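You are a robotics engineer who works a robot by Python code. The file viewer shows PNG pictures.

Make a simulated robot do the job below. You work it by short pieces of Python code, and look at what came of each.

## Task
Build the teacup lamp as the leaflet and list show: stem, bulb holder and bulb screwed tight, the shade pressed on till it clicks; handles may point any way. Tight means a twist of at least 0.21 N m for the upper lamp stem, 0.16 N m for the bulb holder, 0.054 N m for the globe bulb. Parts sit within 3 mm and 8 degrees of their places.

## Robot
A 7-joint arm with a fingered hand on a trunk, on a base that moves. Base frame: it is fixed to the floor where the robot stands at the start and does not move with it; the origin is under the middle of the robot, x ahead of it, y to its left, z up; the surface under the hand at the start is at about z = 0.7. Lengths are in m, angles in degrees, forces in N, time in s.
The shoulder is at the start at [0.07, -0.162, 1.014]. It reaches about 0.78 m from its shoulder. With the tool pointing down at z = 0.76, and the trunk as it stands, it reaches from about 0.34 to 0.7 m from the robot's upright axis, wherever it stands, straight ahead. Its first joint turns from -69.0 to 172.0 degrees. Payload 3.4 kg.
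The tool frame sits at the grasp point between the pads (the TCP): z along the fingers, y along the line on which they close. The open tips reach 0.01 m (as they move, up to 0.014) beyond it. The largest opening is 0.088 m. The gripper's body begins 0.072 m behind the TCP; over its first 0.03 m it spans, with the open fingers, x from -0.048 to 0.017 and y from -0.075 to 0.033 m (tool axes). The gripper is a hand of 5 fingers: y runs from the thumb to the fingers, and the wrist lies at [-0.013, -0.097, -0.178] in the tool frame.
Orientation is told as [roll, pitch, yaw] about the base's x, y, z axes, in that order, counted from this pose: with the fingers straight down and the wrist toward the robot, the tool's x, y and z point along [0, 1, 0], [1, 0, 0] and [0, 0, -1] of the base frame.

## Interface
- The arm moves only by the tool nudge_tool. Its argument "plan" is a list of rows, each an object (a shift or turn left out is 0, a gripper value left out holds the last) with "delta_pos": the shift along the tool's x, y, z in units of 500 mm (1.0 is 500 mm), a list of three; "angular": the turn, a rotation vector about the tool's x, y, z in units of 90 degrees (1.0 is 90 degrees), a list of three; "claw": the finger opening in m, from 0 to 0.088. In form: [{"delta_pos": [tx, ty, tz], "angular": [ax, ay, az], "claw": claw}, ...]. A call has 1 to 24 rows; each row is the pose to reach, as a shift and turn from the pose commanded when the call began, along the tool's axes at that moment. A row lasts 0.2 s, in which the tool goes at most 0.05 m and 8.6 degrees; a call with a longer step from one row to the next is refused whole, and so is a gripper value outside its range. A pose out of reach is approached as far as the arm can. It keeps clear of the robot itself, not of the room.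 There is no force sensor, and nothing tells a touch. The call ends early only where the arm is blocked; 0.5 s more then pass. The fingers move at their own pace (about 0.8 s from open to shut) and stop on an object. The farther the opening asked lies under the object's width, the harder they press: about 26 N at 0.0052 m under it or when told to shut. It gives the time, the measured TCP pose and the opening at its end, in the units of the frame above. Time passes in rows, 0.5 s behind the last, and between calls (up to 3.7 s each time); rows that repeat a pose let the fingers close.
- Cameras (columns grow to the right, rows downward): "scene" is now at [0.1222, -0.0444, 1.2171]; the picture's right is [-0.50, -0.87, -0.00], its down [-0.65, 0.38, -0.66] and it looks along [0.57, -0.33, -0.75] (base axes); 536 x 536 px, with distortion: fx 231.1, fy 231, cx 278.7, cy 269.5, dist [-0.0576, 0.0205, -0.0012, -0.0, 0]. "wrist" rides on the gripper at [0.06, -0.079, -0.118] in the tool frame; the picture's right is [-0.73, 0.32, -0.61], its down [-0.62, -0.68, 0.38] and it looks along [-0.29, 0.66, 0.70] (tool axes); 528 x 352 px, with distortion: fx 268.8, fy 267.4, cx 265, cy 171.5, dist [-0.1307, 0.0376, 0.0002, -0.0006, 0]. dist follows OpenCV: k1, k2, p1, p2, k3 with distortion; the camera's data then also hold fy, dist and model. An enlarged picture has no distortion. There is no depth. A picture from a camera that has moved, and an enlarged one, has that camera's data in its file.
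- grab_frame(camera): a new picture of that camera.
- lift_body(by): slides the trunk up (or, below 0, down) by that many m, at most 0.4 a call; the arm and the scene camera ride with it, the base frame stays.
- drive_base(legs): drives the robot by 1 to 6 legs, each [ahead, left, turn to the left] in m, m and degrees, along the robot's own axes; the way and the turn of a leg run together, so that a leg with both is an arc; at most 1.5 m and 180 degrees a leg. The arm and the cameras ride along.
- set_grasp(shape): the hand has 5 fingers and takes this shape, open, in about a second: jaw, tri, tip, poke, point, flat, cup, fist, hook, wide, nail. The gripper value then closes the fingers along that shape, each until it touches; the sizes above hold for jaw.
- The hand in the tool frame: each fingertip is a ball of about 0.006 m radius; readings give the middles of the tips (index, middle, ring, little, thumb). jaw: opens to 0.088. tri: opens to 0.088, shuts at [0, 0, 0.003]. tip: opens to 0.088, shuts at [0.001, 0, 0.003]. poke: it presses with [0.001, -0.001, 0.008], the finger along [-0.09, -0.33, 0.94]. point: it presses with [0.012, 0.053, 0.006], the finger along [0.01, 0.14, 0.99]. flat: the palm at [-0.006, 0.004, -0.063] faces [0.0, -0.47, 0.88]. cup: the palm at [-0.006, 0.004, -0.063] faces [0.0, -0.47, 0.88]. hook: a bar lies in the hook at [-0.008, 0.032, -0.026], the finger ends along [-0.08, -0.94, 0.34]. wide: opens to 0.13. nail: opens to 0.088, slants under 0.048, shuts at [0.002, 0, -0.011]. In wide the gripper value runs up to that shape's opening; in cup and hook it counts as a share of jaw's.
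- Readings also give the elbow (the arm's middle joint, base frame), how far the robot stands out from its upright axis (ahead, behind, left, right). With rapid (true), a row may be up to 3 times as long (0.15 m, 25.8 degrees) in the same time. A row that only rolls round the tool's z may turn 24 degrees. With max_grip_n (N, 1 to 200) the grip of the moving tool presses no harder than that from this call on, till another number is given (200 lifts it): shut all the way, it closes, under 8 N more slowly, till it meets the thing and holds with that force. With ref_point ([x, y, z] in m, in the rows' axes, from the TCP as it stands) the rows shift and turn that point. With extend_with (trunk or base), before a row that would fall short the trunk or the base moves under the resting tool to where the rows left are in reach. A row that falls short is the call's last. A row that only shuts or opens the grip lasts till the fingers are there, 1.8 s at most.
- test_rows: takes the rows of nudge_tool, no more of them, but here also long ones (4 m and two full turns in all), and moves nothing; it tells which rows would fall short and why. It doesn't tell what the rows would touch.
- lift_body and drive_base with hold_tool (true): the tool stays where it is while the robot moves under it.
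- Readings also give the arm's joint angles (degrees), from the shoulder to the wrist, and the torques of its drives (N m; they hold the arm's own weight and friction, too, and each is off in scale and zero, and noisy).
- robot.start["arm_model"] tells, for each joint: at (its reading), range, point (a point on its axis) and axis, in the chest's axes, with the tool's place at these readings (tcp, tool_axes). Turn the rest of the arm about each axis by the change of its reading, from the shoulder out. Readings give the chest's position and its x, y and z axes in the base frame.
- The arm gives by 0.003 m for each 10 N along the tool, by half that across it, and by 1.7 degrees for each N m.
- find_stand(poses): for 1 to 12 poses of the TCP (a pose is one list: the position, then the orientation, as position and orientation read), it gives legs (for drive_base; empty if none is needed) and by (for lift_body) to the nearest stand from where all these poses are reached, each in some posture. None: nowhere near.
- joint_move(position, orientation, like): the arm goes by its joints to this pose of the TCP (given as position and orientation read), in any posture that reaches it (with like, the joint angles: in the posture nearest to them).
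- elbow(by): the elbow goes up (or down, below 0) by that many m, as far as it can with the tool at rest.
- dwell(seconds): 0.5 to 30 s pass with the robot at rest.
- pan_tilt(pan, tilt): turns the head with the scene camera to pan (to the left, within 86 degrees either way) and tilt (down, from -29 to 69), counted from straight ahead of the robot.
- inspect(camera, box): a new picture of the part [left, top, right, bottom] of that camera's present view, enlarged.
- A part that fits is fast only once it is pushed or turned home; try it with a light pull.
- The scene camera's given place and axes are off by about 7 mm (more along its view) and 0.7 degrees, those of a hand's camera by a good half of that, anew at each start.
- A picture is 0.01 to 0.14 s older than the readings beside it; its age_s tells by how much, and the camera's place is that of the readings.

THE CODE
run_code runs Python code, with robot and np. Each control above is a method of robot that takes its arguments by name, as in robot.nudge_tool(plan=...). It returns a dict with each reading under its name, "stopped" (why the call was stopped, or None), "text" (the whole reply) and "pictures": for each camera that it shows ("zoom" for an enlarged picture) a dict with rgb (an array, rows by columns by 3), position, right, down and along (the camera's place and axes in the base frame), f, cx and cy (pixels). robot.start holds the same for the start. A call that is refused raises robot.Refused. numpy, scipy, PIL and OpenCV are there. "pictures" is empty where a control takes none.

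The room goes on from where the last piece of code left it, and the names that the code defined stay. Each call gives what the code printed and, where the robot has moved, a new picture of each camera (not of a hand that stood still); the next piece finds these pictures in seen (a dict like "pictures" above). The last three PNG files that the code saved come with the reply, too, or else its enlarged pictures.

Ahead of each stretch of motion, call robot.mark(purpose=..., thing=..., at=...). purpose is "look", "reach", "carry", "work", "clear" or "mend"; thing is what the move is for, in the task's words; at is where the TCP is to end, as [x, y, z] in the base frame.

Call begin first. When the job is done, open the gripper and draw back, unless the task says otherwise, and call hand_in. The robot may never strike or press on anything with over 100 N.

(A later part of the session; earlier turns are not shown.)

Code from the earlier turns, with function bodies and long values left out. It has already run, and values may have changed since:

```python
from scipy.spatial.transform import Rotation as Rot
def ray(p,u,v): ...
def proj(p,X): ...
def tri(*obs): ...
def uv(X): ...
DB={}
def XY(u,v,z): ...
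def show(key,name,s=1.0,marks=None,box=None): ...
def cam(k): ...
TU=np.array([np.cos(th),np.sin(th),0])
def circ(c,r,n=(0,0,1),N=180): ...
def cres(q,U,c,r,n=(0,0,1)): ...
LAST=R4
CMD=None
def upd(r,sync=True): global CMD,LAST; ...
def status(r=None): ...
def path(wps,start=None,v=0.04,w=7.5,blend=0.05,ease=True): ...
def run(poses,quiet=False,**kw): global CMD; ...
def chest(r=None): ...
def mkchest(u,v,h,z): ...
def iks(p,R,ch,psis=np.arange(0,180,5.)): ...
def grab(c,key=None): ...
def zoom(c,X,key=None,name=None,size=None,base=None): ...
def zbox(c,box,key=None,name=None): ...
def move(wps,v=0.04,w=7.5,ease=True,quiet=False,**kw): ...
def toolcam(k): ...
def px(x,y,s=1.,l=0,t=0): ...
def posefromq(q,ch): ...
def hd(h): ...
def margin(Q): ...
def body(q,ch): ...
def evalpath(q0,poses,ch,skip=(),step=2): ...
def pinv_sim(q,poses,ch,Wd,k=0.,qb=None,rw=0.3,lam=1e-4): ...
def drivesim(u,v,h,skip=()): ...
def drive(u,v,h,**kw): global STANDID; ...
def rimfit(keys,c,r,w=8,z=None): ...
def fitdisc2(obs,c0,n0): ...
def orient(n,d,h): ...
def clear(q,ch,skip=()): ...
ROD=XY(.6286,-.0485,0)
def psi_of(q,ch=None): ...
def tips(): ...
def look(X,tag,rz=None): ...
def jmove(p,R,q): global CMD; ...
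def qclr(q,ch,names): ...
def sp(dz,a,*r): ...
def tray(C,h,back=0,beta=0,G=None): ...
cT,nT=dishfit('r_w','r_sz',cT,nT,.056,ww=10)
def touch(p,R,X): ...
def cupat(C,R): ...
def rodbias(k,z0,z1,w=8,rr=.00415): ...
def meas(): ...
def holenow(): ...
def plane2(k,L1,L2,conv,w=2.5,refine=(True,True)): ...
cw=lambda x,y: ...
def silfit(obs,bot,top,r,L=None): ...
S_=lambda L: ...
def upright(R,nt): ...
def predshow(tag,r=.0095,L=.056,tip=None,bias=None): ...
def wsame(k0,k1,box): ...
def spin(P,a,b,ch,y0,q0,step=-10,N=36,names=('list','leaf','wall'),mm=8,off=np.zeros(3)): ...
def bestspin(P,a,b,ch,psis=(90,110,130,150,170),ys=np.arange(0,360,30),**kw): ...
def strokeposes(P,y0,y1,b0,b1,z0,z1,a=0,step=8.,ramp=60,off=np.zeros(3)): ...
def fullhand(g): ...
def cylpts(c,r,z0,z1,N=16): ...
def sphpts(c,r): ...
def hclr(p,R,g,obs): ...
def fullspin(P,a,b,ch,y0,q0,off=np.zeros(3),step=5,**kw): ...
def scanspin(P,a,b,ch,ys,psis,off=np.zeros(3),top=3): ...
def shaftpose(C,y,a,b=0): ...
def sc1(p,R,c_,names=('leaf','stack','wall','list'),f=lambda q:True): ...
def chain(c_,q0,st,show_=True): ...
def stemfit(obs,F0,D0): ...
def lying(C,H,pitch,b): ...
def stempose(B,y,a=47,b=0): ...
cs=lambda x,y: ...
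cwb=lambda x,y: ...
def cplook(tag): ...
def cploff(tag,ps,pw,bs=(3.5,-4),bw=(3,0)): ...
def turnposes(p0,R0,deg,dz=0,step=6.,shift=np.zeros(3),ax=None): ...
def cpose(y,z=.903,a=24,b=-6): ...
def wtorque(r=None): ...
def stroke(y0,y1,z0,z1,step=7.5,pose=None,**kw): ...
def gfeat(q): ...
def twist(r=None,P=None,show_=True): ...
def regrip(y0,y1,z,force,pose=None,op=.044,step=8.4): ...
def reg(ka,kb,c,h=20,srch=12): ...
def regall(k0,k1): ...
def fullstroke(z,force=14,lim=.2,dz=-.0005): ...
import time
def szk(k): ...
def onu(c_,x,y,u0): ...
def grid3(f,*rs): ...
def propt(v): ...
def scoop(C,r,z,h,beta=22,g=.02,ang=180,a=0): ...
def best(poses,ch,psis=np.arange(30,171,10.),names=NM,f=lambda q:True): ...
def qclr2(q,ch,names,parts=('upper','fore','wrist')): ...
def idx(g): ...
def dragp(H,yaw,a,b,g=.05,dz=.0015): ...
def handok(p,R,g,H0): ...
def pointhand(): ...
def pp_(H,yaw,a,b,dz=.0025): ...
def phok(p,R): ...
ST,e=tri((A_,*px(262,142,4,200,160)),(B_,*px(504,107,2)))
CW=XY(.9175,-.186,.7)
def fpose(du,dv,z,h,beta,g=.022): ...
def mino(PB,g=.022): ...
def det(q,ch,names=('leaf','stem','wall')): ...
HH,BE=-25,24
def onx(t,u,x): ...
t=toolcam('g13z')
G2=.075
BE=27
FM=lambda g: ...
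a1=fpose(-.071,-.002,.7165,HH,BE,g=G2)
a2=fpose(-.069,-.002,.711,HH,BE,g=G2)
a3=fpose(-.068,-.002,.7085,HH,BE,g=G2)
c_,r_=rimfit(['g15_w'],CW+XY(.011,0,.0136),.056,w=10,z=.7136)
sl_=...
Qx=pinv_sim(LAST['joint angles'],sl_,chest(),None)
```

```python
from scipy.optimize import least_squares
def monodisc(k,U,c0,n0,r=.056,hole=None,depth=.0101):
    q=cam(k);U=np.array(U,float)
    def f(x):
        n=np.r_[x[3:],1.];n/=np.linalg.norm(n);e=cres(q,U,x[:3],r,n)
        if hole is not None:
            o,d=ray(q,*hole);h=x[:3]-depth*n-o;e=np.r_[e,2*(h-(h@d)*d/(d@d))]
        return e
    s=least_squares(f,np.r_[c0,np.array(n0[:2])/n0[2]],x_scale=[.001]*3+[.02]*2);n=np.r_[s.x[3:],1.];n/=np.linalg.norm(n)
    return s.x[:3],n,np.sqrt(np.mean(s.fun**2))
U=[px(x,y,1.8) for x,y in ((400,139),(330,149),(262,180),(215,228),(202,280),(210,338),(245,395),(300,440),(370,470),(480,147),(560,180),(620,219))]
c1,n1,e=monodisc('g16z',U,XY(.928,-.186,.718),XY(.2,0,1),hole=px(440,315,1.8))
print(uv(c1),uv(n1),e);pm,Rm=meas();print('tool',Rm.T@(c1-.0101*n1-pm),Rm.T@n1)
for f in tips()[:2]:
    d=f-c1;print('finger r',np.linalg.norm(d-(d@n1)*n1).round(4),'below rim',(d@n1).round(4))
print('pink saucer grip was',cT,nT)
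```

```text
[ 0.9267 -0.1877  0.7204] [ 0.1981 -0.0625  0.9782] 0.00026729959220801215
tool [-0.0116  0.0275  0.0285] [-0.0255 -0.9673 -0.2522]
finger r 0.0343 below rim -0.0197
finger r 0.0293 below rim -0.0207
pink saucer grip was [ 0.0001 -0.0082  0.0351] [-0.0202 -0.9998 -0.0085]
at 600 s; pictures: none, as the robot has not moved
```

```python
st_=[(.075,-.0215,.006,.709),(.075,-.020,.0085,.709),(.062,-.0195,.009,.7105),(.049,-.019,.009,.7135),(.036,-.018,.009,.7168),(.024,-.0175,.009,.7198),(.014,-.017,.009,.722)]
rows=[(*fpose(du,dv,z,HH,26.5,g=g),g) for g,du,dv,z in st_]
Qx=pinv_sim(LAST['joint angles'],rows,chest(),None)
for q,p in zip(Qx,rows): print(uv(p[0]).round(4),q.round(),det(q,chest()),mino([p],p[2]))
assert np.abs(np.diff(Qx,axis=0)).max()<8
robot.mark(purpose='reach',thing='green saucer',at=[float(x) for x in rows[-1][0]])
rows[0]=(*rows[0][:2],None);rows[1]=(*rows[1][:2],None)
run(rows,max_grip_n=6)
print(np.array(LAST['fingertips'])[[0,1,4]]);print([uv(x).round(4) for x in tips()[[0,1,4]]])
grab('wrist','g17_w');show('g17_w','a.png',2)
```

```text
[ 0.9097 -0.1875  0.7469] [  20.   70. -115.   47.   15.   -2.   -7.] {'le-fo': 38} {'leaf': 57, 'bulb': 50, 'holder': 26, 'stand': 62, 'rack': 36, 'stack': 119}
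[ 0.9112 -0.185   0.7469] [  22.   70. -117.   46.   16.   -1.   -7.] {'le-fo': 41, 'st-up': 45, 'st-fo': 45} {'leaf': 60, 'bulb': 49, 'holder': 23, 'stand': 62, 'rack': 35, 'stack': 119}
[ 0.9092 -0.1833  0.743 ] [  21.   69. -117.   46.   16.   -2.   -7.] {'le-fo': 43, 'st-up': 41, 'st-fo': 42} {'leaf': 60, 'bulb': 46, 'holder': 22, 'stand': 58, 'rack': 31, 'stack': 115}
[ 0.9073 -0.1822  0.7406] [  21.   69. -116.   46.   16.   -2.   -7.] {'le-fo': 43, 'st-up': 40, 'st-fo': 40} {'leaf': 59, 'bulb': 44, 'holder': 21, 'stand': 55, 'rack': 28, 'stack': 112}
[ 0.9058 -0.1811  0.7385] [  21.   68. -116.   46.   16.   -2.   -7.] {'le-fo': 44, 'st-up': 38, 'st-fo': 39} {'leaf': 59, 'bulb': 42, 'holder': 20, 'stand': 53, 'rack': 26, 'stack': 110}
[ 0.9041 -0.18    0.7365] [  21.   68. -116.   46.   16.   -3.   -7.] {'st-up': 37, 'st-fo': 37} {'leaf': 59, 'bulb': 40, 'holder': 19, 'stand': 51, 'rack': 23, 'stack': 107}
[ 0.9027 -0.1791  0.7345] [  20.   68. -116.   46.   16.   -3.   -7.] {'st-up': 36, 'st-fo': 36} {'leaf': 59, 'bulb': 38, 'holder': 19, 'stand': 49, 'rack': 21, 'stack': 105}
t 602.0 stop None pos [ 0.7929 -0.468   0.7362] uv [ 0.903  -0.1796  0.7362] ori [-0.1, 63.5, 135.5] grip 0.0477 tri
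  q [20.6, 69.1, -114.9, 48.0, 15.5, -4.0, -7.0] tq [1.34, 9.07, 0.28, -0.76, -0.01, 0.26, -0.02] elbow uv [ 0.6853 -0.0709  1.1353] base [0.2382, -0.0611, 45.2] chest z 1.2643
  meas-cmd mm [ 0.1 -0.6  1.7] deg [ 0.03 -0.03 -0.11]
[[ 0.0068  0.0314  0.0038]
 [-0.0067  0.0269  0.0032]
 [ 0.0002 -0.0281  0.0027]]
[array([ 0.8905, -0.1813,  0.7064]), array([ 0.8976, -0.1697,  0.7107]), array([ 0.9165, -0.1862,  0.7601])]
at 602 s; pictures: scene, wrist, a.png
```

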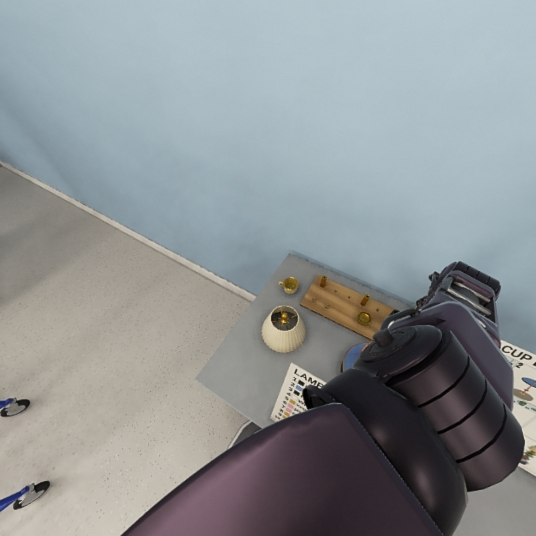

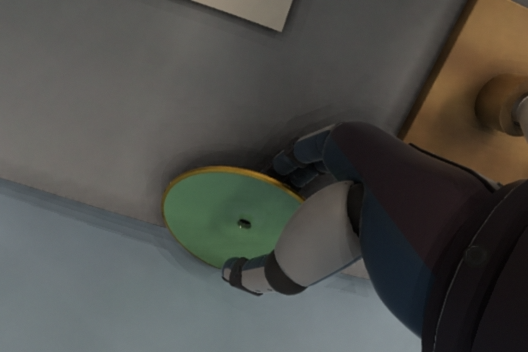

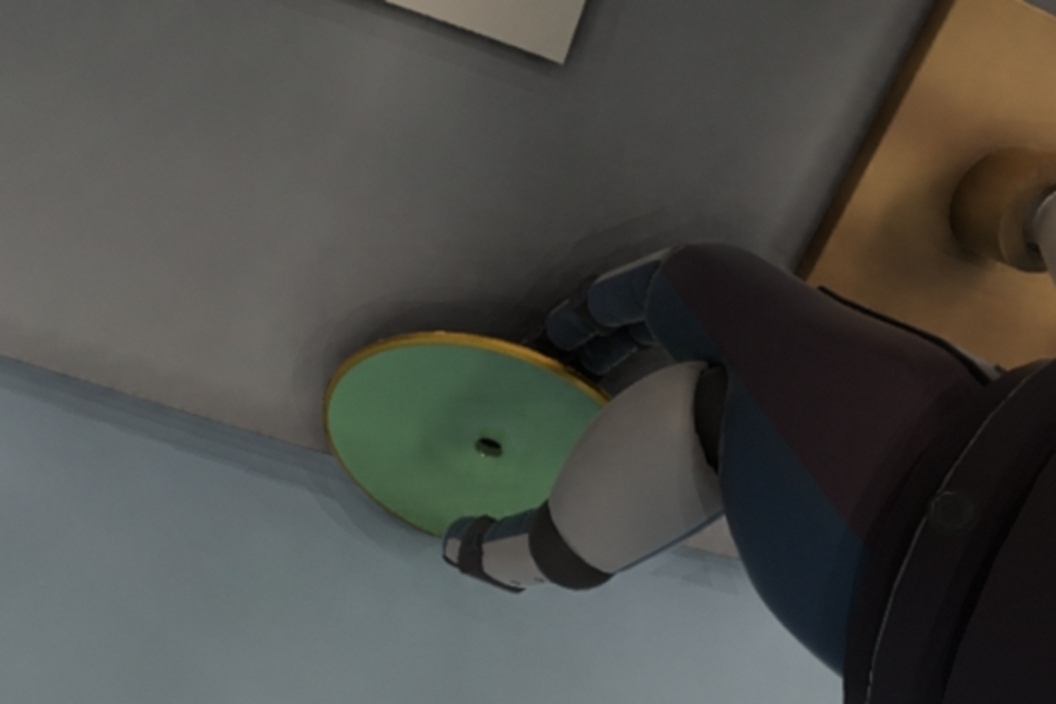

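```python
run([(CMD[0]+[0,0,.002],CMD[1],None)])
print(np.array(LAST['fingertips'])[[0,1,4]]);print([uv(x).round(4) for x in tips()[[0,1,4]]])
grab('wrist','g18_w');zbox('wrist',[150,130,370,310],'g18z');show('g18z','b.png',2)
```

```text
t 604.3 stop None pos [ 0.7935 -0.4685  0.7377] uv [ 0.9038 -0.1799  0.7377] ori [0.1, 63.7, 135.7] grip 0.0128 tri
  q [21.0, 69.4, -115.1, 49.0, 15.5, -4.8, -7.2] tq [1.6, 14.28, -0.52, -2.24, -0.05, -0.58, -0.07] elbow uv [ 0.6858 -0.0708  1.1367] base [0.2381, -0.0611, 45.1] chest z 1.2635
  meas-cmd mm [ 0.7 -1.1  1.2] deg [-0.17 -0.11 -0.09]
[[ 0.0073  0.0132  0.0035]
 [-0.0072  0.0128  0.0031]
 [ 0.0001 -0.0132  0.0023]]
[array([ 0.8982, -0.1854,  0.7243]), array([ 0.9042, -0.1722,  0.7248]), array([ 0.9109, -0.1833,  0.7485])]
at 604 s; pictures: scene, wrist, b.png
```

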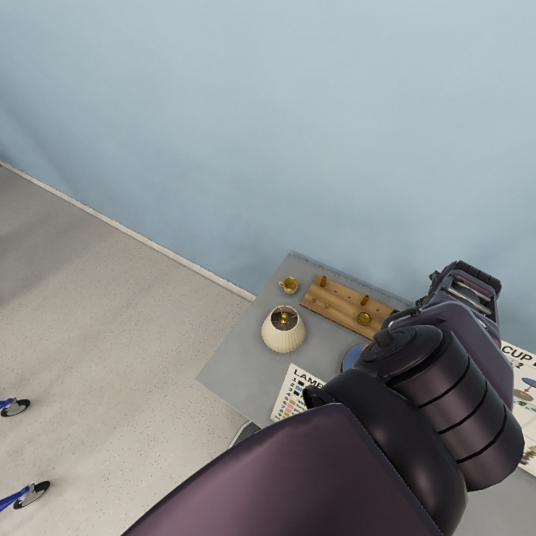

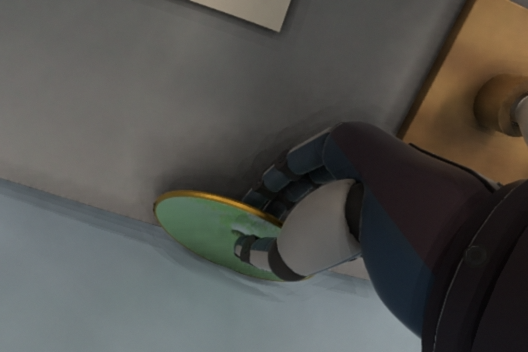

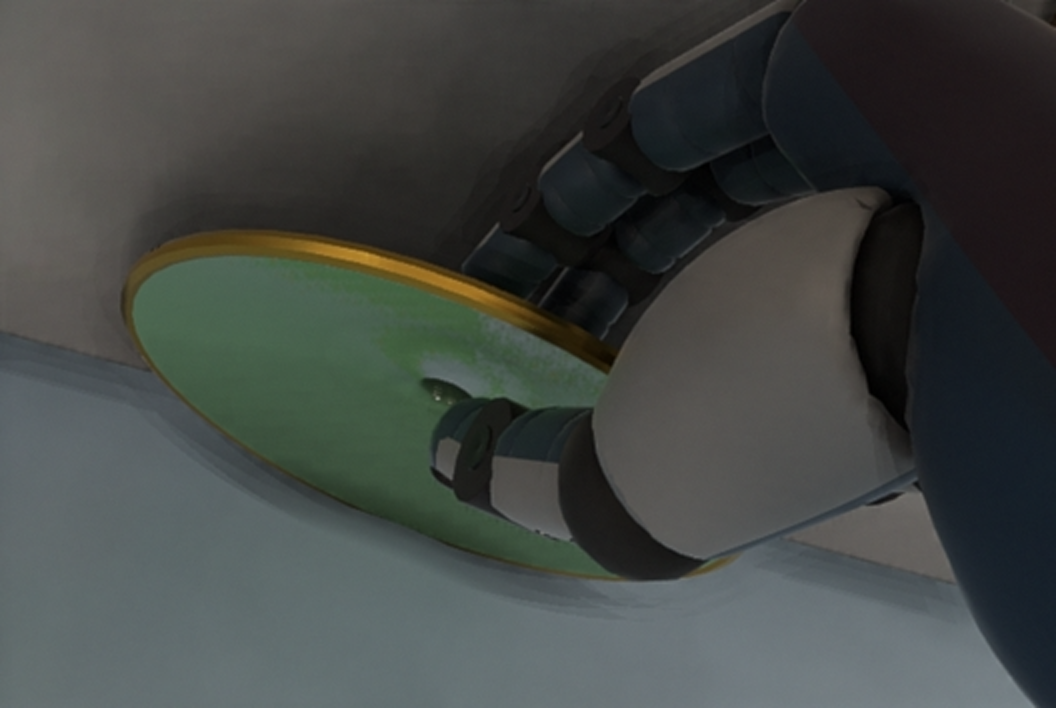

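```python
run([(CMD[0],CMD[1],0.0)],max_grip_n=6)
print(np.array(LAST['fingertips'])[[0,1,4]]);print([uv(x).round(4) for x in tips()[[0,1,4]]])
grab('wrist','g19_w');zbox('wrist',[140,140,360,320],'g19z');show('g19z','b.png',2)
```

```text
t 605.7 stop None pos [ 0.7935 -0.4685  0.7373] uv [ 0.9038 -0.1799  0.7373] ori [0.1, 63.5, 135.7] grip 0.0053 tri
  q [21.1, 69.4, -115.2, 48.9, 15.5, -4.6, -7.1] tq [1.53, 14.51, -0.23, -2.81, 0.0, -0.67, -0.06] elbow uv [ 0.6858 -0.0708  1.1367] base [0.2381, -0.0611, 45.1] chest z 1.2635
  meas-cmd mm [ 0.7 -1.1  0.8] deg [-0.03  0.03 -0.09]
[[ 0.0075  0.0063  0.0025]
 [-0.0069  0.0115  0.0031]
 [ 0.0004 -0.0069  0.002 ]]
[array([ 0.9   , -0.1865,  0.7306]), array([ 0.9045, -0.1727,  0.7256]), array([ 0.908 , -0.1823,  0.7426])]
at 606 s; pictures: scene, wrist, b.png
```

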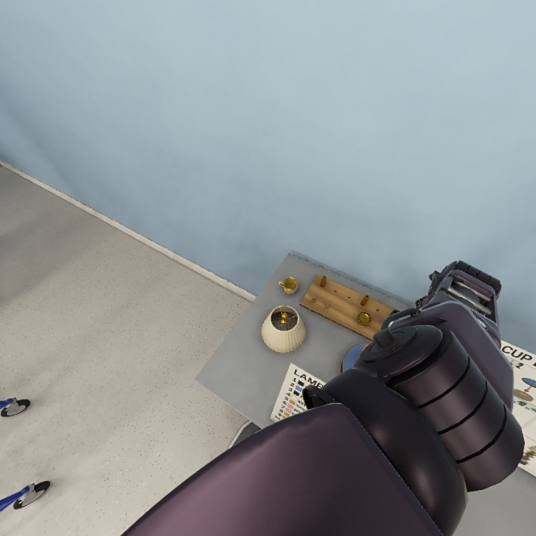

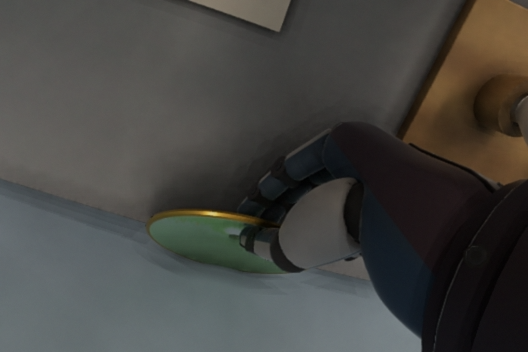

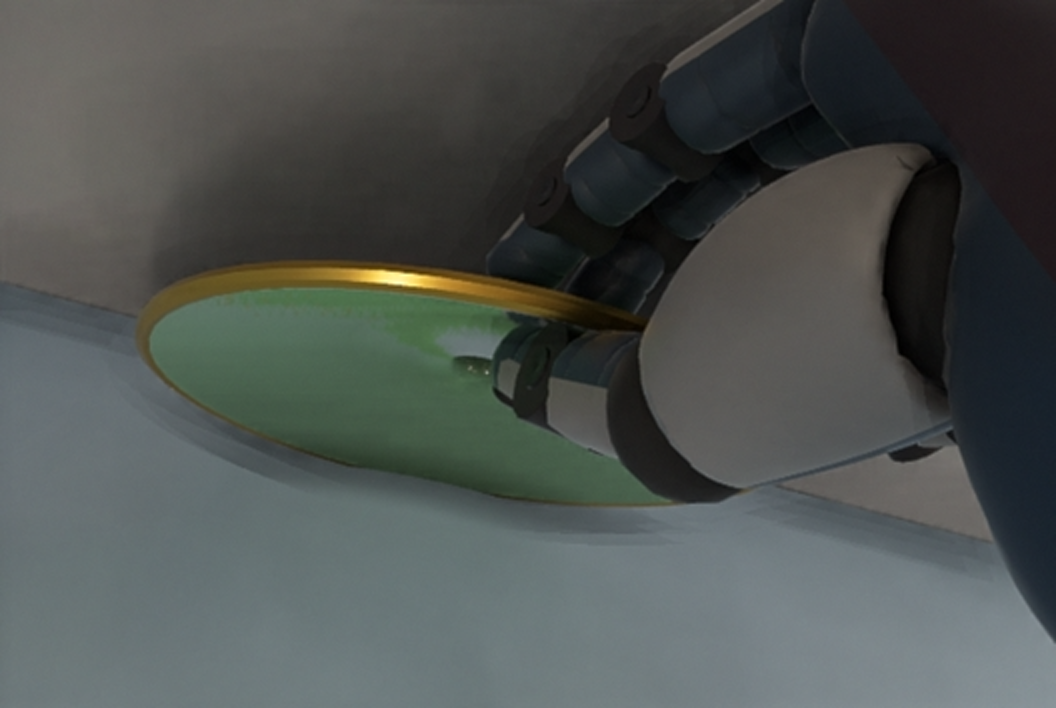

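```python
U=[px(x,y,2) for x,y in ((143,340),(165,303),(230,280),(320,273),(400,278),(480,290),(560,307),(630,324),(170,385),(240,425),(320,455),(560,500),(650,504))]
c1,n1,e=monodisc('g19z',U,XY(.93,-.186,.73),XY(.5,0,1),hole=px(474,367,2))
pm,Rm=meas();print(uv(c1),uv(n1),e,'tool',Rm.T@(c1-pm),Rm.T@n1)
for f in tips()[[0,1,4]]:
    d=f-c1;print('finger r',np.linalg.norm(d-(d@n1)*n1).round(4),'below rim',(d@n1).round(4))
robot.mark(purpose='carry',thing='green saucer',at=[float(x) for x in tray(ROD+[0,0,.912],80)[0]])
R_=CMD[1];p_=CMD[0]
move([(p_+XY(-.003,0,.004),R_,0.0,.003),(p_+XY(-.008,0,.022),R_,0.0,.006)])
print(np.array(LAST['fingertips'])[[0,1,4]])
grab('wrist','g20_w');zbox('wrist',[140,140,360,320],'g20z');show('g20z','b.png',2)
```

```text
[ 0.9388 -0.1874  0.7268] [0.497  0.0428 0.8667] 0.0004923544540925877 tool [-0.008  -0.0061  0.0359] [-0.2489 -0.9685 -0.0003]
finger r 0.0355 below rim -0.0159
finger r 0.033 below rim -0.0174
finger r 0.0349 below rim -0.0014
t 607.5 stop None pos [ 0.7869 -0.4652  0.7575] uv [ 0.8964 -0.179   0.7575] ori [0.1, 63.7, 135.7] grip 0.0049 tri
  q [24.5, 75.5, -115.3, 59.6, 14.4, -9.7, -9.3] tq [1.75, 13.61, -0.51, -2.14, 0.11, -0.48, -0.06] elbow uv [ 0.6939 -0.0795  1.1651] base [0.2381, -0.0611, 45.1] chest z 1.2635
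  meas-cmd mm [ 1.7 -0.4 -1. ] deg [-0.17 -0.11 -0.09]
[[ 0.0075  0.0063  0.0025]
 [-0.0072  0.0097  0.0024]
 [-0.0004 -0.0058  0.0017]]
at 607 s; pictures: scene, wrist, b.png
```

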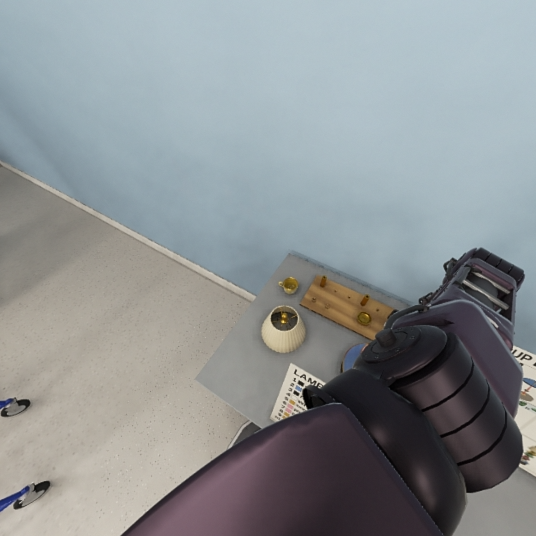

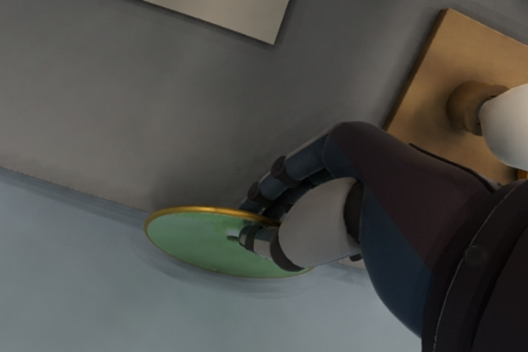

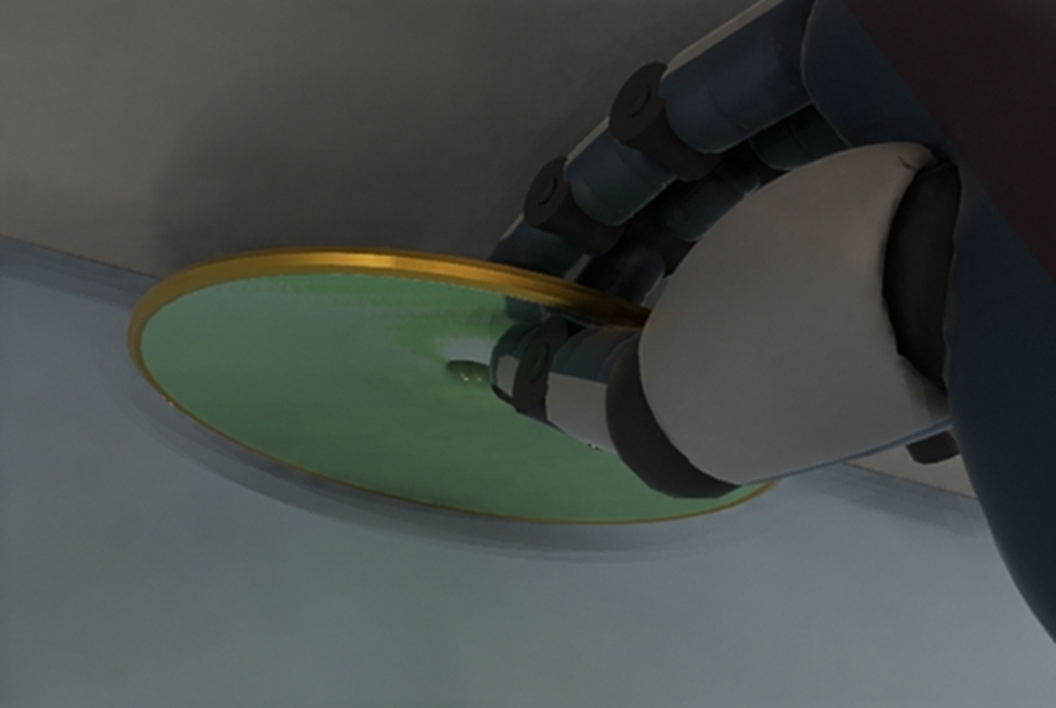

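```python
U=[px(x,y,2) for x,y in ((134,340),(160,296),(230,268),(320,261),(400,267),(480,280),(560,299),(630,320),(165,398),(240,445),(330,478),(440,507),(560,521),(670,519),(750,499))]
c1,n1,e=monodisc('g20z',U,XY(.93,-.186,.745),XY(.5,0,1),hole=px(469,372,2))
pm,Rm=meas();cT,nT=Rm.T@(c1-pm),Rm.T@n1;print(e,cT,nT);hT=cT-.0101*nT
HELD=np.vstack([circ(cT,.057,nT,N=30),circ(hT,.02,nT,N=8)])
def spose(X,h,tilt=0):
    R=orient(nT,[0,0,1],h);R=Rot.from_rotvec(np.radians(tilt)*hd(h+90)).as_matrix()@R;return X-R@hT,R
ch=chest();q0=np.array(LAST['joint angles'])
w1=[(CMD[0]+XY(-.001,.012,.03),CMD[1],0.0,.02),(CMD[0]+XY(-.006,.04,.06),CMD[1],0.0,.03)]
ps_=path(w1);Q1=pinv_sim(q0,ps_,ch,None)
for q,p in zip(Q1,ps_): print(uv(p[0]).round(3),q.round(),det(q,ch),mino([p],.006))
for dz in (.03,.06,.09,.12,.187):
    c2=(ch[0]+[0,0,dz],ch[1]);print('up',dz,det(Q1[-1],c2),mino([posefromq(Q1[-1],c2)],.006))
```

```text
0.00032127619744564735 [-0.0067 -0.0094  0.0327] [-0.2195 -0.9752 -0.0298]
[ 0.895 -0.177  0.764] [  26.   77. -116.   61.   15.  -10.  -10.] {'le-fo': 42} {'leaf': 37, 'bulb': 35, 'holder': 24, 'stand': 53, 'rack': 48, 'stack': 111}
[ 0.894 -0.171  0.777] [  32.   80. -120.   66.   19.  -12.  -15.] {} {'leaf': 29, 'bulb': 33, 'holder': 29, 'stand': 59, 'rack': 58, 'stack': 115}
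[ 0.892 -0.158  0.797] [  41.   84. -124.   73.   27.  -16.  -26.] {} {'leaf': 21, 'bulb': 36, 'holder': 40, 'stand': 70, 'rack': 74, 'stack': 119}
[ 0.89  -0.145  0.812] [  46.   87. -124.   79.   33.  -20.  -36.] {} {'leaf': 20, 'bulb': 42, 'holder': 49, 'stand': 81, 'rack': 89, 'stack': 121}
[ 0.889 -0.139  0.819] [  47.   89. -123.   81.   35.  -22.  -39.] {} {'leaf': 23, 'bulb': 45, 'holder': 53, 'stand': 85, 'rack': 95, 'stack': 122}
up 0.03 {} {'leaf': 30, 'bulb': 71, 'holder': 82, 'stand': 113, 'rack': 124, 'stack': 131}
up 0.06 {} {'leaf': 44, 'bulb': 98, 'holder': 111, 'stand': 142, 'rack': 154, 'stack': 141}
up 0.09 {} {'leaf': 65, 'bulb': 127, 'holder': 140, 'stand': 171, 'rack': 184, 'stack': 156}
up 0.12 {} {'leaf': 90, 'bulb': 156, 'holder': 170, 'stand': 200, 'rack': 214, 'stack': 173}
up 0.187 {} {'leaf': 105, 'bulb': 220, 'holder': 236, 'stand': 265, 'rack': 280, 'stack': 212}
at 607 s; pictures: none, as the robot has not moved
```

```python
w1=[(CMD[0]+XY(0,.008,.014),CMD[1],0.0,.012),(CMD[0]+XY(-.001,.028,.026),CMD[1],0.0,.015)]
ps_=path(w1);Q1=pinv_sim(q0,ps_,ch,None)
for q,p in zip(Q1,ps_): print(uv(p[0]).round(3),q.round(),det(q,ch),mino([p],.006))
for dz in (.03,.06,.09):
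    c2=(ch[0]+[0,0,dz],ch[1]);print('up',dz,det(Q1[-1],c2),mino([posefromq(Q1[-1],c2)],.006))
chU=(np.r_[ch[0][:2],1.45],ch[1]);sU=posefromq(Q1[-1],chU);print(uv(sU[0]))
res=[]
for X1,h1,t1 in ((XY(.80,-.16,1.09),10,10),(XY(.80,-.16,1.09),40,10),(XY(.82,-.05,1.09),40,10),(XY(.82,-.05,1.09),70,5),(XY(.80,.04,1.09),60,5),(XY(.78,-.25,1.09),20,10)):
    Q2,m,w,e=evalpath(Q1[-1],path([spose(X1,h1,t1)],start=sU,v=.04,w=8),chU)
    print(uv(X1),h1,m,w,e,Q2[-1].round(),round(psi_of(Q2[-1])),'q2max',Q2[:,1].max().round(),'step',np.abs(np.diff(Q2,axis=0)).max().round())
```

```text
[ 0.895 -0.178  0.761] [  25.   76. -116.   61.   15.  -10.  -10.] {'le-fo': 42} {'leaf': 38, 'bulb': 35, 'holder': 23, 'stand': 52, 'rack': 46, 'stack': 110}
[ 0.895 -0.173  0.768] [  29.   78. -119.   63.   17.  -11.  -13.] {} {'leaf': 34, 'bulb': 32, 'holder': 23, 'stand': 54, 'rack': 50, 'stack': 112}
[ 0.894 -0.163  0.777] [  35.   79. -123.   67.   22.  -13.  -18.] {} {'leaf': 31, 'bulb': 29, 'holder': 24, 'stand': 56, 'rack': 55, 'stack': 113}
[ 0.894 -0.155  0.782] [  39.   80. -125.   69.   25.  -15.  -22.] {} {'leaf': 30, 'bulb': 28, 'holder': 25, 'stand': 57, 'rack': 59, 'stack': 113}
[ 0.894 -0.151  0.785] [  40.   81. -125.   70.   27.  -15.  -24.] {} {'leaf': 31, 'bulb': 27, 'holder': 26, 'stand': 58, 'rack': 61, 'stack': 113}
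up 0.03 {} {'leaf': 19, 'bulb': 47, 'holder': 54, 'stand': 85, 'rack': 91, 'stack': 127}
up 0.06 {} {'leaf': 25, 'bulb': 72, 'holder': 81, 'stand': 113, 'rack': 121, 'stack': 139}
up 0.09 {} {'leaf': 39, 'bulb': 99, 'holder': 110, 'stand': 141, 'rack': 151, 'stack': 147}
[ 0.8936 -0.1512  0.9709]
[ 0.8  -0.16  1.09] 10 11 (0.018, 'wall', 'held') 0.0001 [  27.  101. -136.  111.  -58.  -63.   20.] 145 q2max 101.0 step 20.0
[ 0.8  -0.16  1.09] 40 4 (0.018, 'wall', 'held') 0.0001 [  13.   92. -139.   88.  -83.  -77.   30.] 148 q2max 95.0 step 24.0
[ 0.82 -0.05  1.09] 40 22 (0.018, 'wall', 'held') 0.0002 [  31.  104. -125.  104.  -84.  -46.   17.] 178 q2max 104.0 step 19.0
[ 0.82 -0.05  1.09] 70 11 (0.018, 'wall', 'held') 0.0001 [  18.   93. -124.   73. -113.  -70.   32.] 112 q2max 94.0 step 22.0
[0.8  0.04 1.09] 60 24 (0.019, 'wall', 'held') 0.0002 [  31.  101. -117.  101. -100.  -43.   16.] 175 q2max 101.0 step 17.0
[ 0.78 -0.25  1.09] 20 -10 (0.018, 'wall', 'held') 0.0001 [   1.   82. -144.   88.  -62.  -91.   42.] 88 q2max 93.0 step 26.0
at 607 s; pictures: none, as the robot has not moved
```

```python
qS=Q1[-1]
def tiltpath(qa,qb,n=13): return [np.degrees(np.arccos((posefromq(qa+(qb-qa)*s,chU)[1]@nT)[2])) for s in np.linspace(0,1,n)]
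res=[];t0=time.time()
for st in ((.14,-.1,40),(.14,-.21,32),(.08,-.2,30),(.2,-.1,45),(.08,-.1,30),(.14,-.15,45),(.08,-.1,15)):
  c_C=mkchest(*st,1.45)
  for hh in (55,65,75,85):
    top=spose(ROD+[0,0,1.095],hh)
    for psi,q,m in iks(*top,c_C,np.arange(70,171,15.)):
        if q[1]>84 or m<12: continue
        tl=max(tiltpath(qS,q,9))
        if tl>36: continue
        # descent: 0.09 by the trunk, the rest by the arm
        c_D=(c_C[0]-[0,0,.12],c_C[1]);Qd=pinv_sim(q,[spose(ROD+[0,0,z],hh) for z in np.linspace(.975,.912,5)],c_D,None)
        cl=min(qclr(Qd[-1],c_D,('leaf','list')),qclr(Qd[0],c_D,('leaf','list')))
        res.append((round(min(margin(Qd),m,500*cl,300*body(q,c_C))),round(tl),round(np.abs(q-qS).max()),st,hh,psi,q.round(),Qd[-1].round(),round(cl,3)))
print(time.time()-t0,len(res))
for r in sorted(res,key=lambda x:-x[0]+x[1]*.3+x[2]*.05)[:14]: print(r)
```

```text
1.5446903705596924 45
(32, 34, 63, (0.08, -0.2, 30), 75, np.float64(115.0), array([  68.,   57., -111.,   89.,  -11.,   12.,  -87.]), array([  53.,   51., -100.,   75.,   -9.,   17.,  -96.]), np.float64(0.063))
(32, 34, 64, (0.08, -0.1, 30), 75, np.float64(115.0), array([ 52.,  70., -94.,  89., -20.,  24., -88.]), array([  41.,   62.,  -87.,   75.,  -13.,   28., -100.]), np.float64(0.063))
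(32, 35, 64, (0.08, -0.1, 15), 75, np.float64(115.0), array([  71.,   49., -113.,   81.,  -15.,   25.,  -88.]), array([  59.,   43., -106.,   66.,  -12.,   30.,  -97.]), np.float64(0.063))
(32, 34, 75, (0.14, -0.21, 32), 75, np.float64(115.0), array([  65.,   62., -112.,  104.,  -48.,   -1.,  -52.]), array([ 39.,  56., -86.,  91., -51.,   6., -60.]), np.float64(0.063))
(32, 34, 75, (0.08, -0.1, 30), 75, np.float64(100.0), array([ 26.,  68., -57.,  89., -48.,  30., -67.]), array([ 21.,  58., -54.,  75., -45.,  34., -79.]), np.float64(0.063))
(32, 35, 70, (0.08, -0.1, 15), 75, np.float64(100.0), array([ 57.,  51., -91.,  81., -43.,  30., -68.]), array([ 48.,  44., -85.,  66., -39.,  34., -81.]), np.float64(0.063))
(32, 34, 83, (0.08, -0.2, 30), 75, np.float64(100.0), array([ 50.,  58., -85.,  89., -56.,  18., -50.]), array([ 38.,  50., -74.,  75., -49.,  22., -67.]), np.float64(0.063))
(32, 36, 90, (0.08, -0.1, 15), 75, np.float64(85.0), array([ 43.,  50., -68.,  81., -63.,  39., -57.]), array([ 38.,  42., -65.,  66., -59.,  41., -71.]), np.float64(0.063))
(32, 35, 103, (0.08, -0.2, 30), 75, np.float64(85.0), array([ 33.,  55., -59.,  89., -76.,  29., -39.]), array([ 28.,  47., -55.,  75., -69.,  30., -56.]), np.float64(0.063))
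(32, 35, 125, (0.14, -0.21, 32), 75, np.float64(100.0), array([ 42.,  63., -81., 104., -98.,  12., -10.]), array([ 31.,  55., -73.,  91., -74.,  12., -43.]), np.float64(0.063))
(27, 34, 50, (0.14, -0.21, 32), 65, np.float64(115.0), array([  65.,   60., -115.,  110.,  -24.,  -17.,  -70.]), array([  47.,   55., -101.,   98.,  -38.,  -12.,  -63.]), np.float64(0.053))
(27, 33, 64, (0.08, -0.2, 30), 65, np.float64(115.0), array([  68.,   57., -114.,   97.,  -37.,   -4.,  -55.]), array([ 45.,  52., -90.,  84., -45.,   3., -59.]), np.float64(0.053))
(27, 34, 61, (0.08, -0.1, 30), 65, np.float64(115.0), array([ 48.,  72., -92.,  98., -17.,   9., -85.]), array([ 32.,  64., -78.,  85., -13.,  13., -97.]), np.float64(0.053))
(27, 35, 63, (0.08, -0.1, 15), 65, np.float64(115.0), array([  71.,   52., -115.,   90.,  -10.,   10.,  -88.]), array([  56.,   46., -104.,   77.,   -9.,   15.,  -95.]), np.float64(0.053))
at 607 s; pictures: none, as the robot has not moved
```

```python
SC=(.08,-.13,30);chC=mkchest(*SC,1.45);HS=75
top=spose(ROD+[0,0,1.095],HS)
qT=[q for psi,q,m in iks(*top,chC,[115]) if q[1]<84 and q[5]>0][0];print(qT.round(),np.round(tiltpath(qS,qT)))
for s in np.linspace(0,1,9):
    q=qS+(qT-qS)*s;print(uv(posefromq(q,chU)[0]).round(3),sorted((float(x[0]),k,x[1]) for k,x in clear(q,chU).items())[:2])
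move(w1)
upd(robot.lift_body(by=1.45-LAST['chest position'][2]));status()
grab('wrist','g21_w');print(np.array(LAST['fingertips'])[[0,1,4]])
tc=toolcam('g21_w');show('g21_w','a.png',2,marks=proj(tc,circ(cT,.056,nT,N=36)))
```

```text
[  59.   67. -101.   89.  -18.   20.  -87.] [28. 31. 33. 34. 34. 33. 31. 28. 24. 19. 13.  7. nan]
[ 0.894 -0.151  0.971] [(0.02, 'wall', 'held'), (0.09, 'leaf', 'palm1')]
[ 0.885 -0.072  0.952] [(0.019, 'wall', 'held'), (0.123, 'leaf', 'cam')]
[0.869 0.009 0.945] [(0.039, 'wall', 'held'), (0.125, 'stem', 'fore')]
[0.848 0.088 0.949] [(0.062, 'wall', 'held'), (0.133, 'stem', 'fore')]
[0.82  0.162 0.963] [(0.094, 'wall', 'held'), (0.149, 'stem', 'fore')]
[0.787 0.229 0.987] [(0.124, 'wall', 'cam'), (0.171, 'stem', 'fore')]
[0.75  0.287 1.019] [(0.131, 'wall', 'cam'), (0.195, 'stem', 'fore')]
[0.709 0.334 1.055] [(0.146, 'wall', 'cam'), (0.219, 'stem', 'fore')]
[0.668 0.37  1.095] [(0.169, 'wall', 'cam'), (0.242, 'stem', 'fore')]
t 608.8 stop None pos [ 0.7949 -0.4375  0.7842] uv [ 0.8948 -0.1502  0.7842] ori [0.1, 63.7, 135.7] grip 0.0041 tri
  q [41.2, 80.8, -125.9, 70.5, 27.2, -16.0, -24.5] tq [2.2, 10.82, 0.0, -2.04, 0.02, -0.42, -0.06] elbow uv [ 0.7047 -0.0818  1.1997] base [0.2381, -0.0611, 45.1] chest z 1.2635
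  meas-cmd mm [ 1.4  0.5 -0.3] deg [-0.17 -0.11 -0.09]
t 611.8 stop None pos [ 0.7951 -0.438   0.9681] uv [ 0.8952 -0.1506  0.9681] ori [0.2, 63.5, 135.8] grip 0.0033 tri
  q [39.6, 81.1, -123.7, 70.8, 27.7, -16.3, -25.7] tq [2.25, 11.94, 0.04, -1.48, 0.02, -0.57, -0.09] elbow uv [ 0.7025 -0.0844  1.3833] base [0.2381, -0.0611, 45.1] chest z 1.4508
  meas-cmd mm [0. 0. 0.] deg [0. 0. 0.]
[[ 0.0075  0.0063  0.0025]
 [-0.0068  0.0096  0.0031]
 [-0.0004 -0.0058  0.0017]]
at 612 s; pictures: scene, wrist, a.png
```

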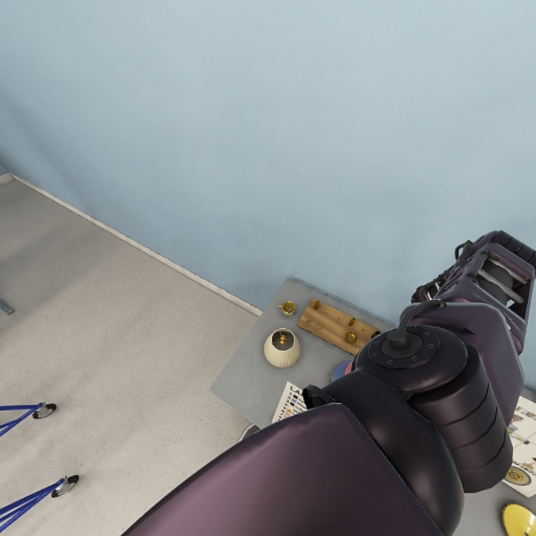

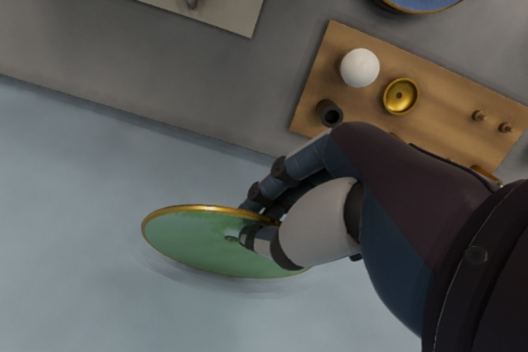

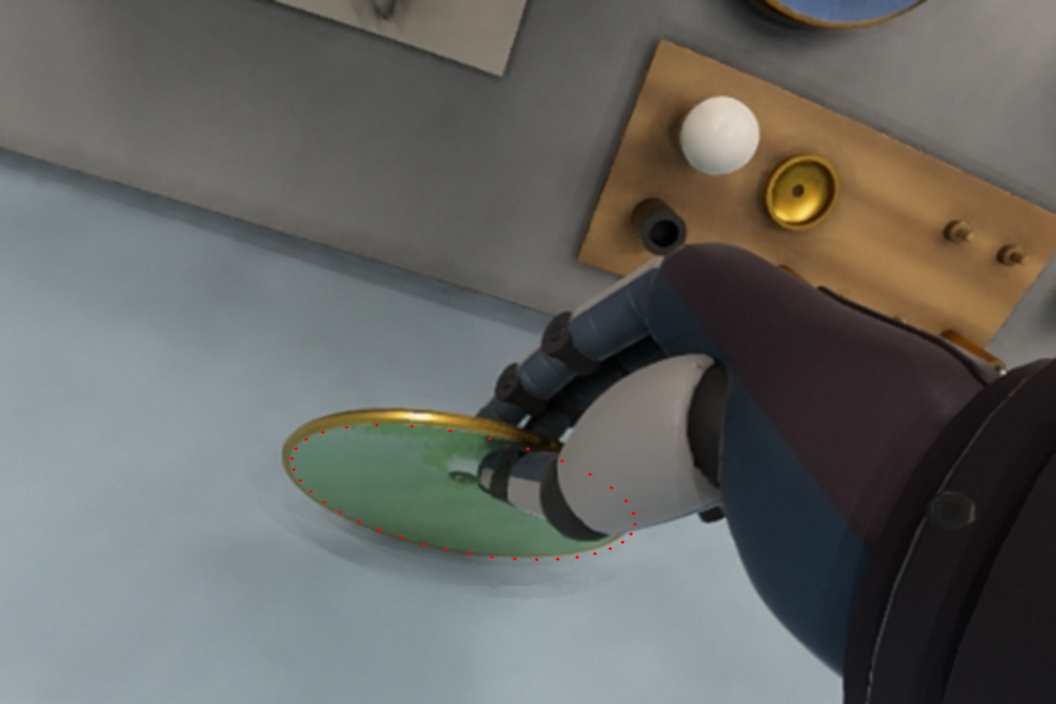

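```python
run([(CMD[0]+XY(-.012,.012,.003)*s,CMD[1],0.0) for s in (.3,.8,1)],max_grip_n=8,quiet=True)
ch=chest();qS=np.array(LAST['joint angles'])
um=[]
for s in np.linspace(0,1,21):
    p,R=posefromq(qS+(qT-qS)*s,ch);um.append(((p+HELD@R.T)@TU).max())
print(np.round(um[:8],3));assert max(um)<.976
pj,Rj=posefromq(qT,ch);jmove(pj,Rj,qT)
grab('wrist','g22_w');grab('scene','g22_s');print(np.array(LAST['fingertips'])[[0,1,4]])
tc=toolcam('g22_w');show('g22_w','a.png',2,marks=proj(tc,circ(cT,.056,nT,N=36)))
zoom('scene',pj+Rj@cT,'g22_sz',base=DB['g22_s'],size=100);show('g22_sz','b.png',1.5,marks=proj(cam('g22_sz'),circ(pj+Rj@cT,.056,Rj@nT,N=24)))
print(drivesim(*SC))
```

```text
[0.964 0.963 0.96  0.955 0.95  0.943 0.934 0.925]
t 616.7 stop None pos [0.7528 0.1288 1.0948] uv [0.6679 0.3704 1.0948] ori [-81.9, 77.2, -172.2] grip 0.0004 tri
  q [57.4, 67.1, -98.9, 90.1, -21.8, 19.5, -83.3] tq [7.51, 5.05, 4.51, 0.95, 0.38, 0.07, -0.13] elbow uv [0.7159 0.0059 1.3662] base [0.2381, -0.0611, 45.1] chest z 1.4502
  meas-cmd mm [ 0.9  0.3 -1.1] deg [-0.09  0.07 -0.05]
[[ 0.0071  0.0058  0.0044]
 [-0.007   0.0108  0.0037]
 [ 0.0003 -0.0047  0.0021]]
drive clearance (0.015, 'stem', 'palm1') legs 0.101
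(0.015, np.float64(0.10144112862541477))
at 617 s; pictures: scene, wrist, a.png, b.png
```

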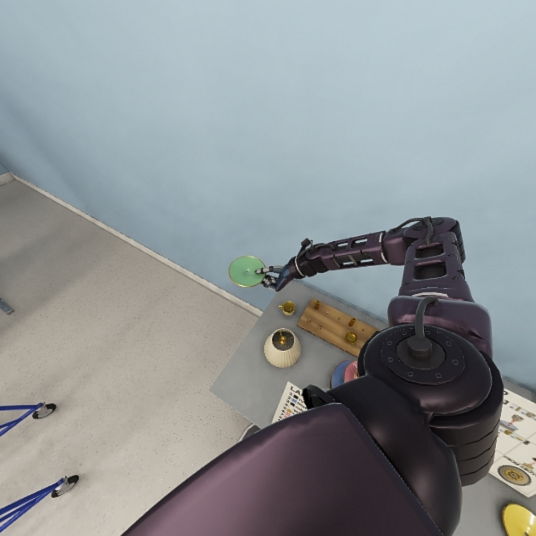

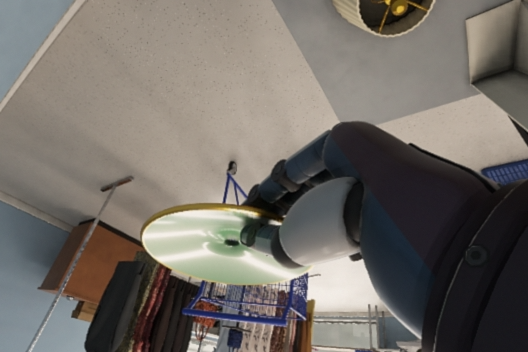

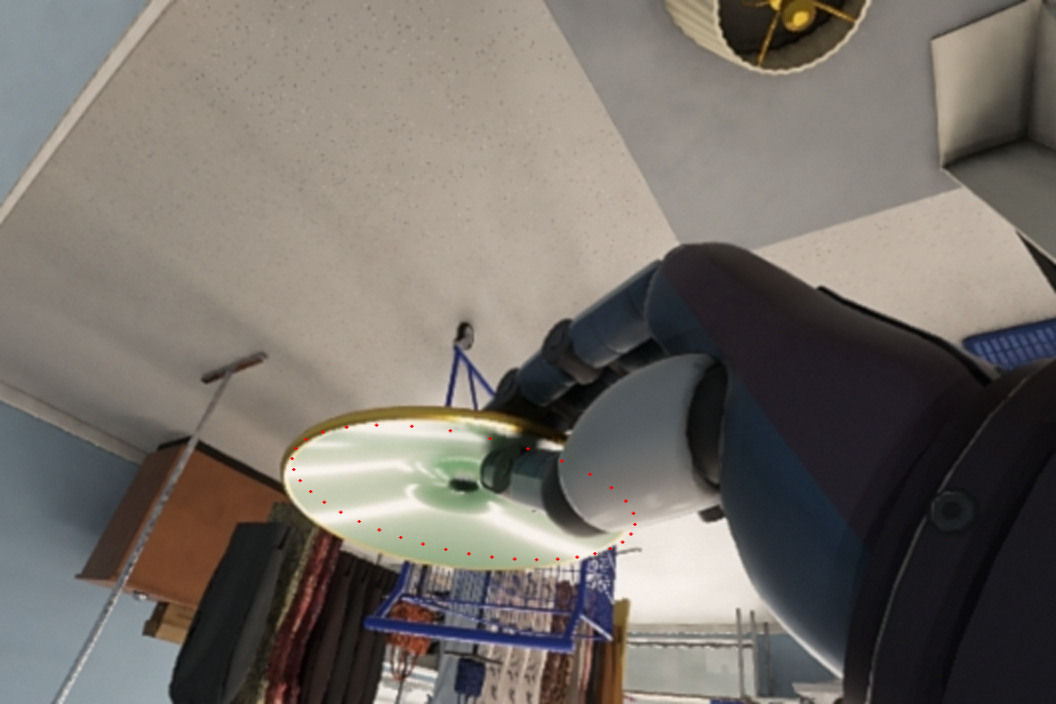

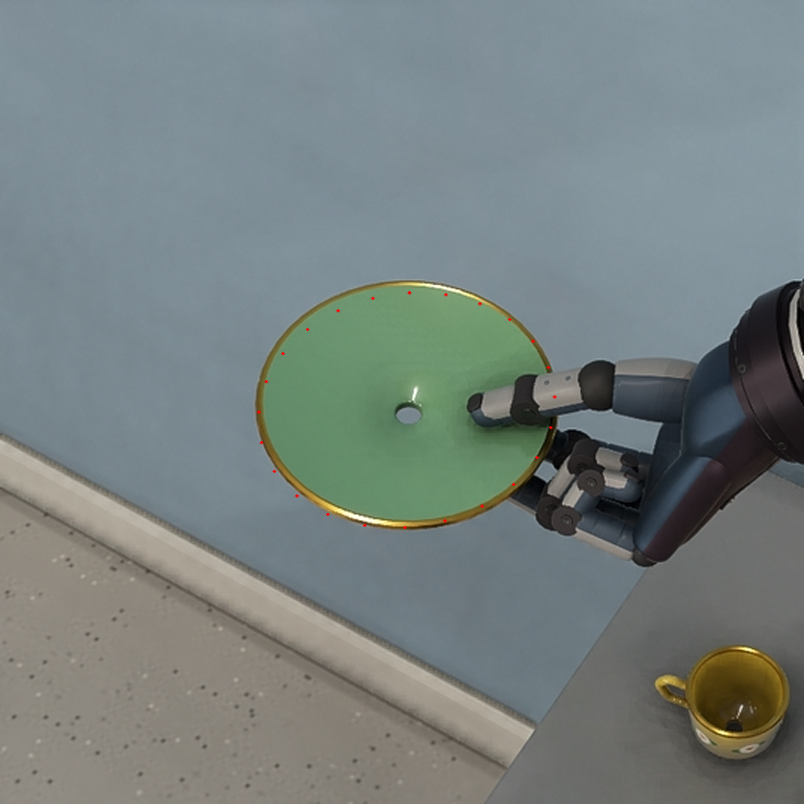

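```python
Uw=[cw(x,y) for x,y in ((286,470),(305,437),(350,417),(410,411),(470,417),(530,430),(305,510),(360,545),(430,565),(500,570),(570,562))]
Us=[px(x,y,1.5) for x,y in ((259,405),(280,340),(340,296),(412,283),(480,296),(535,340),(553,430),(530,475),(470,515),(400,525),(330,508),(280,465))]
pm,Rm=meas()
c1,n1,e=fitdisc2([('g22_w',np.array(Uw),.056),('g22_sz',np.array(Us),.056)],pm+Rm@cT,Rm@nT);print(uv(n1),e)
X,e=tri((cam('g22_w'),*cw(464,486)),(cam('g22_sz'),*px(409,413,1.5)));print('hole tool',Rm.T@(X-pm),e)
cT,nT=Rm.T@(c1-pm),Rm.T@n1;hT=cT-.0101*nT;print(cT,nT,hT)
HELD=np.vstack([circ(cT,.057,nT,N=30),circ(hT,.02,nT,N=8)])
Rl=upright(CMD[1],nT);w2=[(CMD[0]+[0,0,.035],Rl,0.0,.015)]
Qx=pinv_sim(LAST['joint angles'],path(w2),chest(),None);print(Qx[-1].round())
```

```text
[ 0.0291 -0.1299  0.9911] 0.0006316123571964902
hole tool [-0.0033 -0.0026  0.0337] [0.0007, 0.0007]
[-0.0054 -0.0117  0.0319] [-0.2313 -0.9591 -0.1631] [-0.0031 -0.002   0.0335]
[  83.   68. -123.   97.  -39.   19.  -57.]
at 617 s; pictures: none, as the robot has not moved
```

```python
move(w2,quiet=True)
c,l=drivesim(*SC);assert c>.04 and l>.03
drive(*SC)
pm,Rm=meas();print('hole',uv(pm+Rm@hT))
look(ROD+[0,0,1.09],'r')
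show('r_w','a.png',2,marks=proj(toolcam('r_w'),circ(cT,.056,nT,N=36)));show('r_sz','b.png',1.5,marks=np.vstack([proj(cam('r_sz'),circ(pm+Rm@cT,.056,Rm@nT,N=24)),proj(cam('r_sz'),ST)]))
```

```text
drive clearance (0.059, 'stem', 'palm1') legs 0.101
t 620.7 stop None pos [ 0.563  -0.2807  1.1321] uv [ 0.6241 -0.0788  1.1321] ori [-55.0, 73.5, 179.9] grip 0.0015 tri
  q [84.8, 67.7, -124.7, 97.4, -36.4, 18.3, -58.7] tq [8.91, 0.85, 4.3, 0.45, 0.21, -0.32, 0.01] elbow uv [ 0.4775 -0.3985  1.4232] base [0.0309, -0.1444, 11.3] chest z 1.4528
  meas-cmd mm [0. 0. 0.] deg [0. 0. 0.]
  base uv [ 0.0772 -0.1255  0.    ] 30.6
hole [ 0.6302 -0.0458  1.1293]
at 621 s; pictures: scene, wrist, a.png, b.png
```

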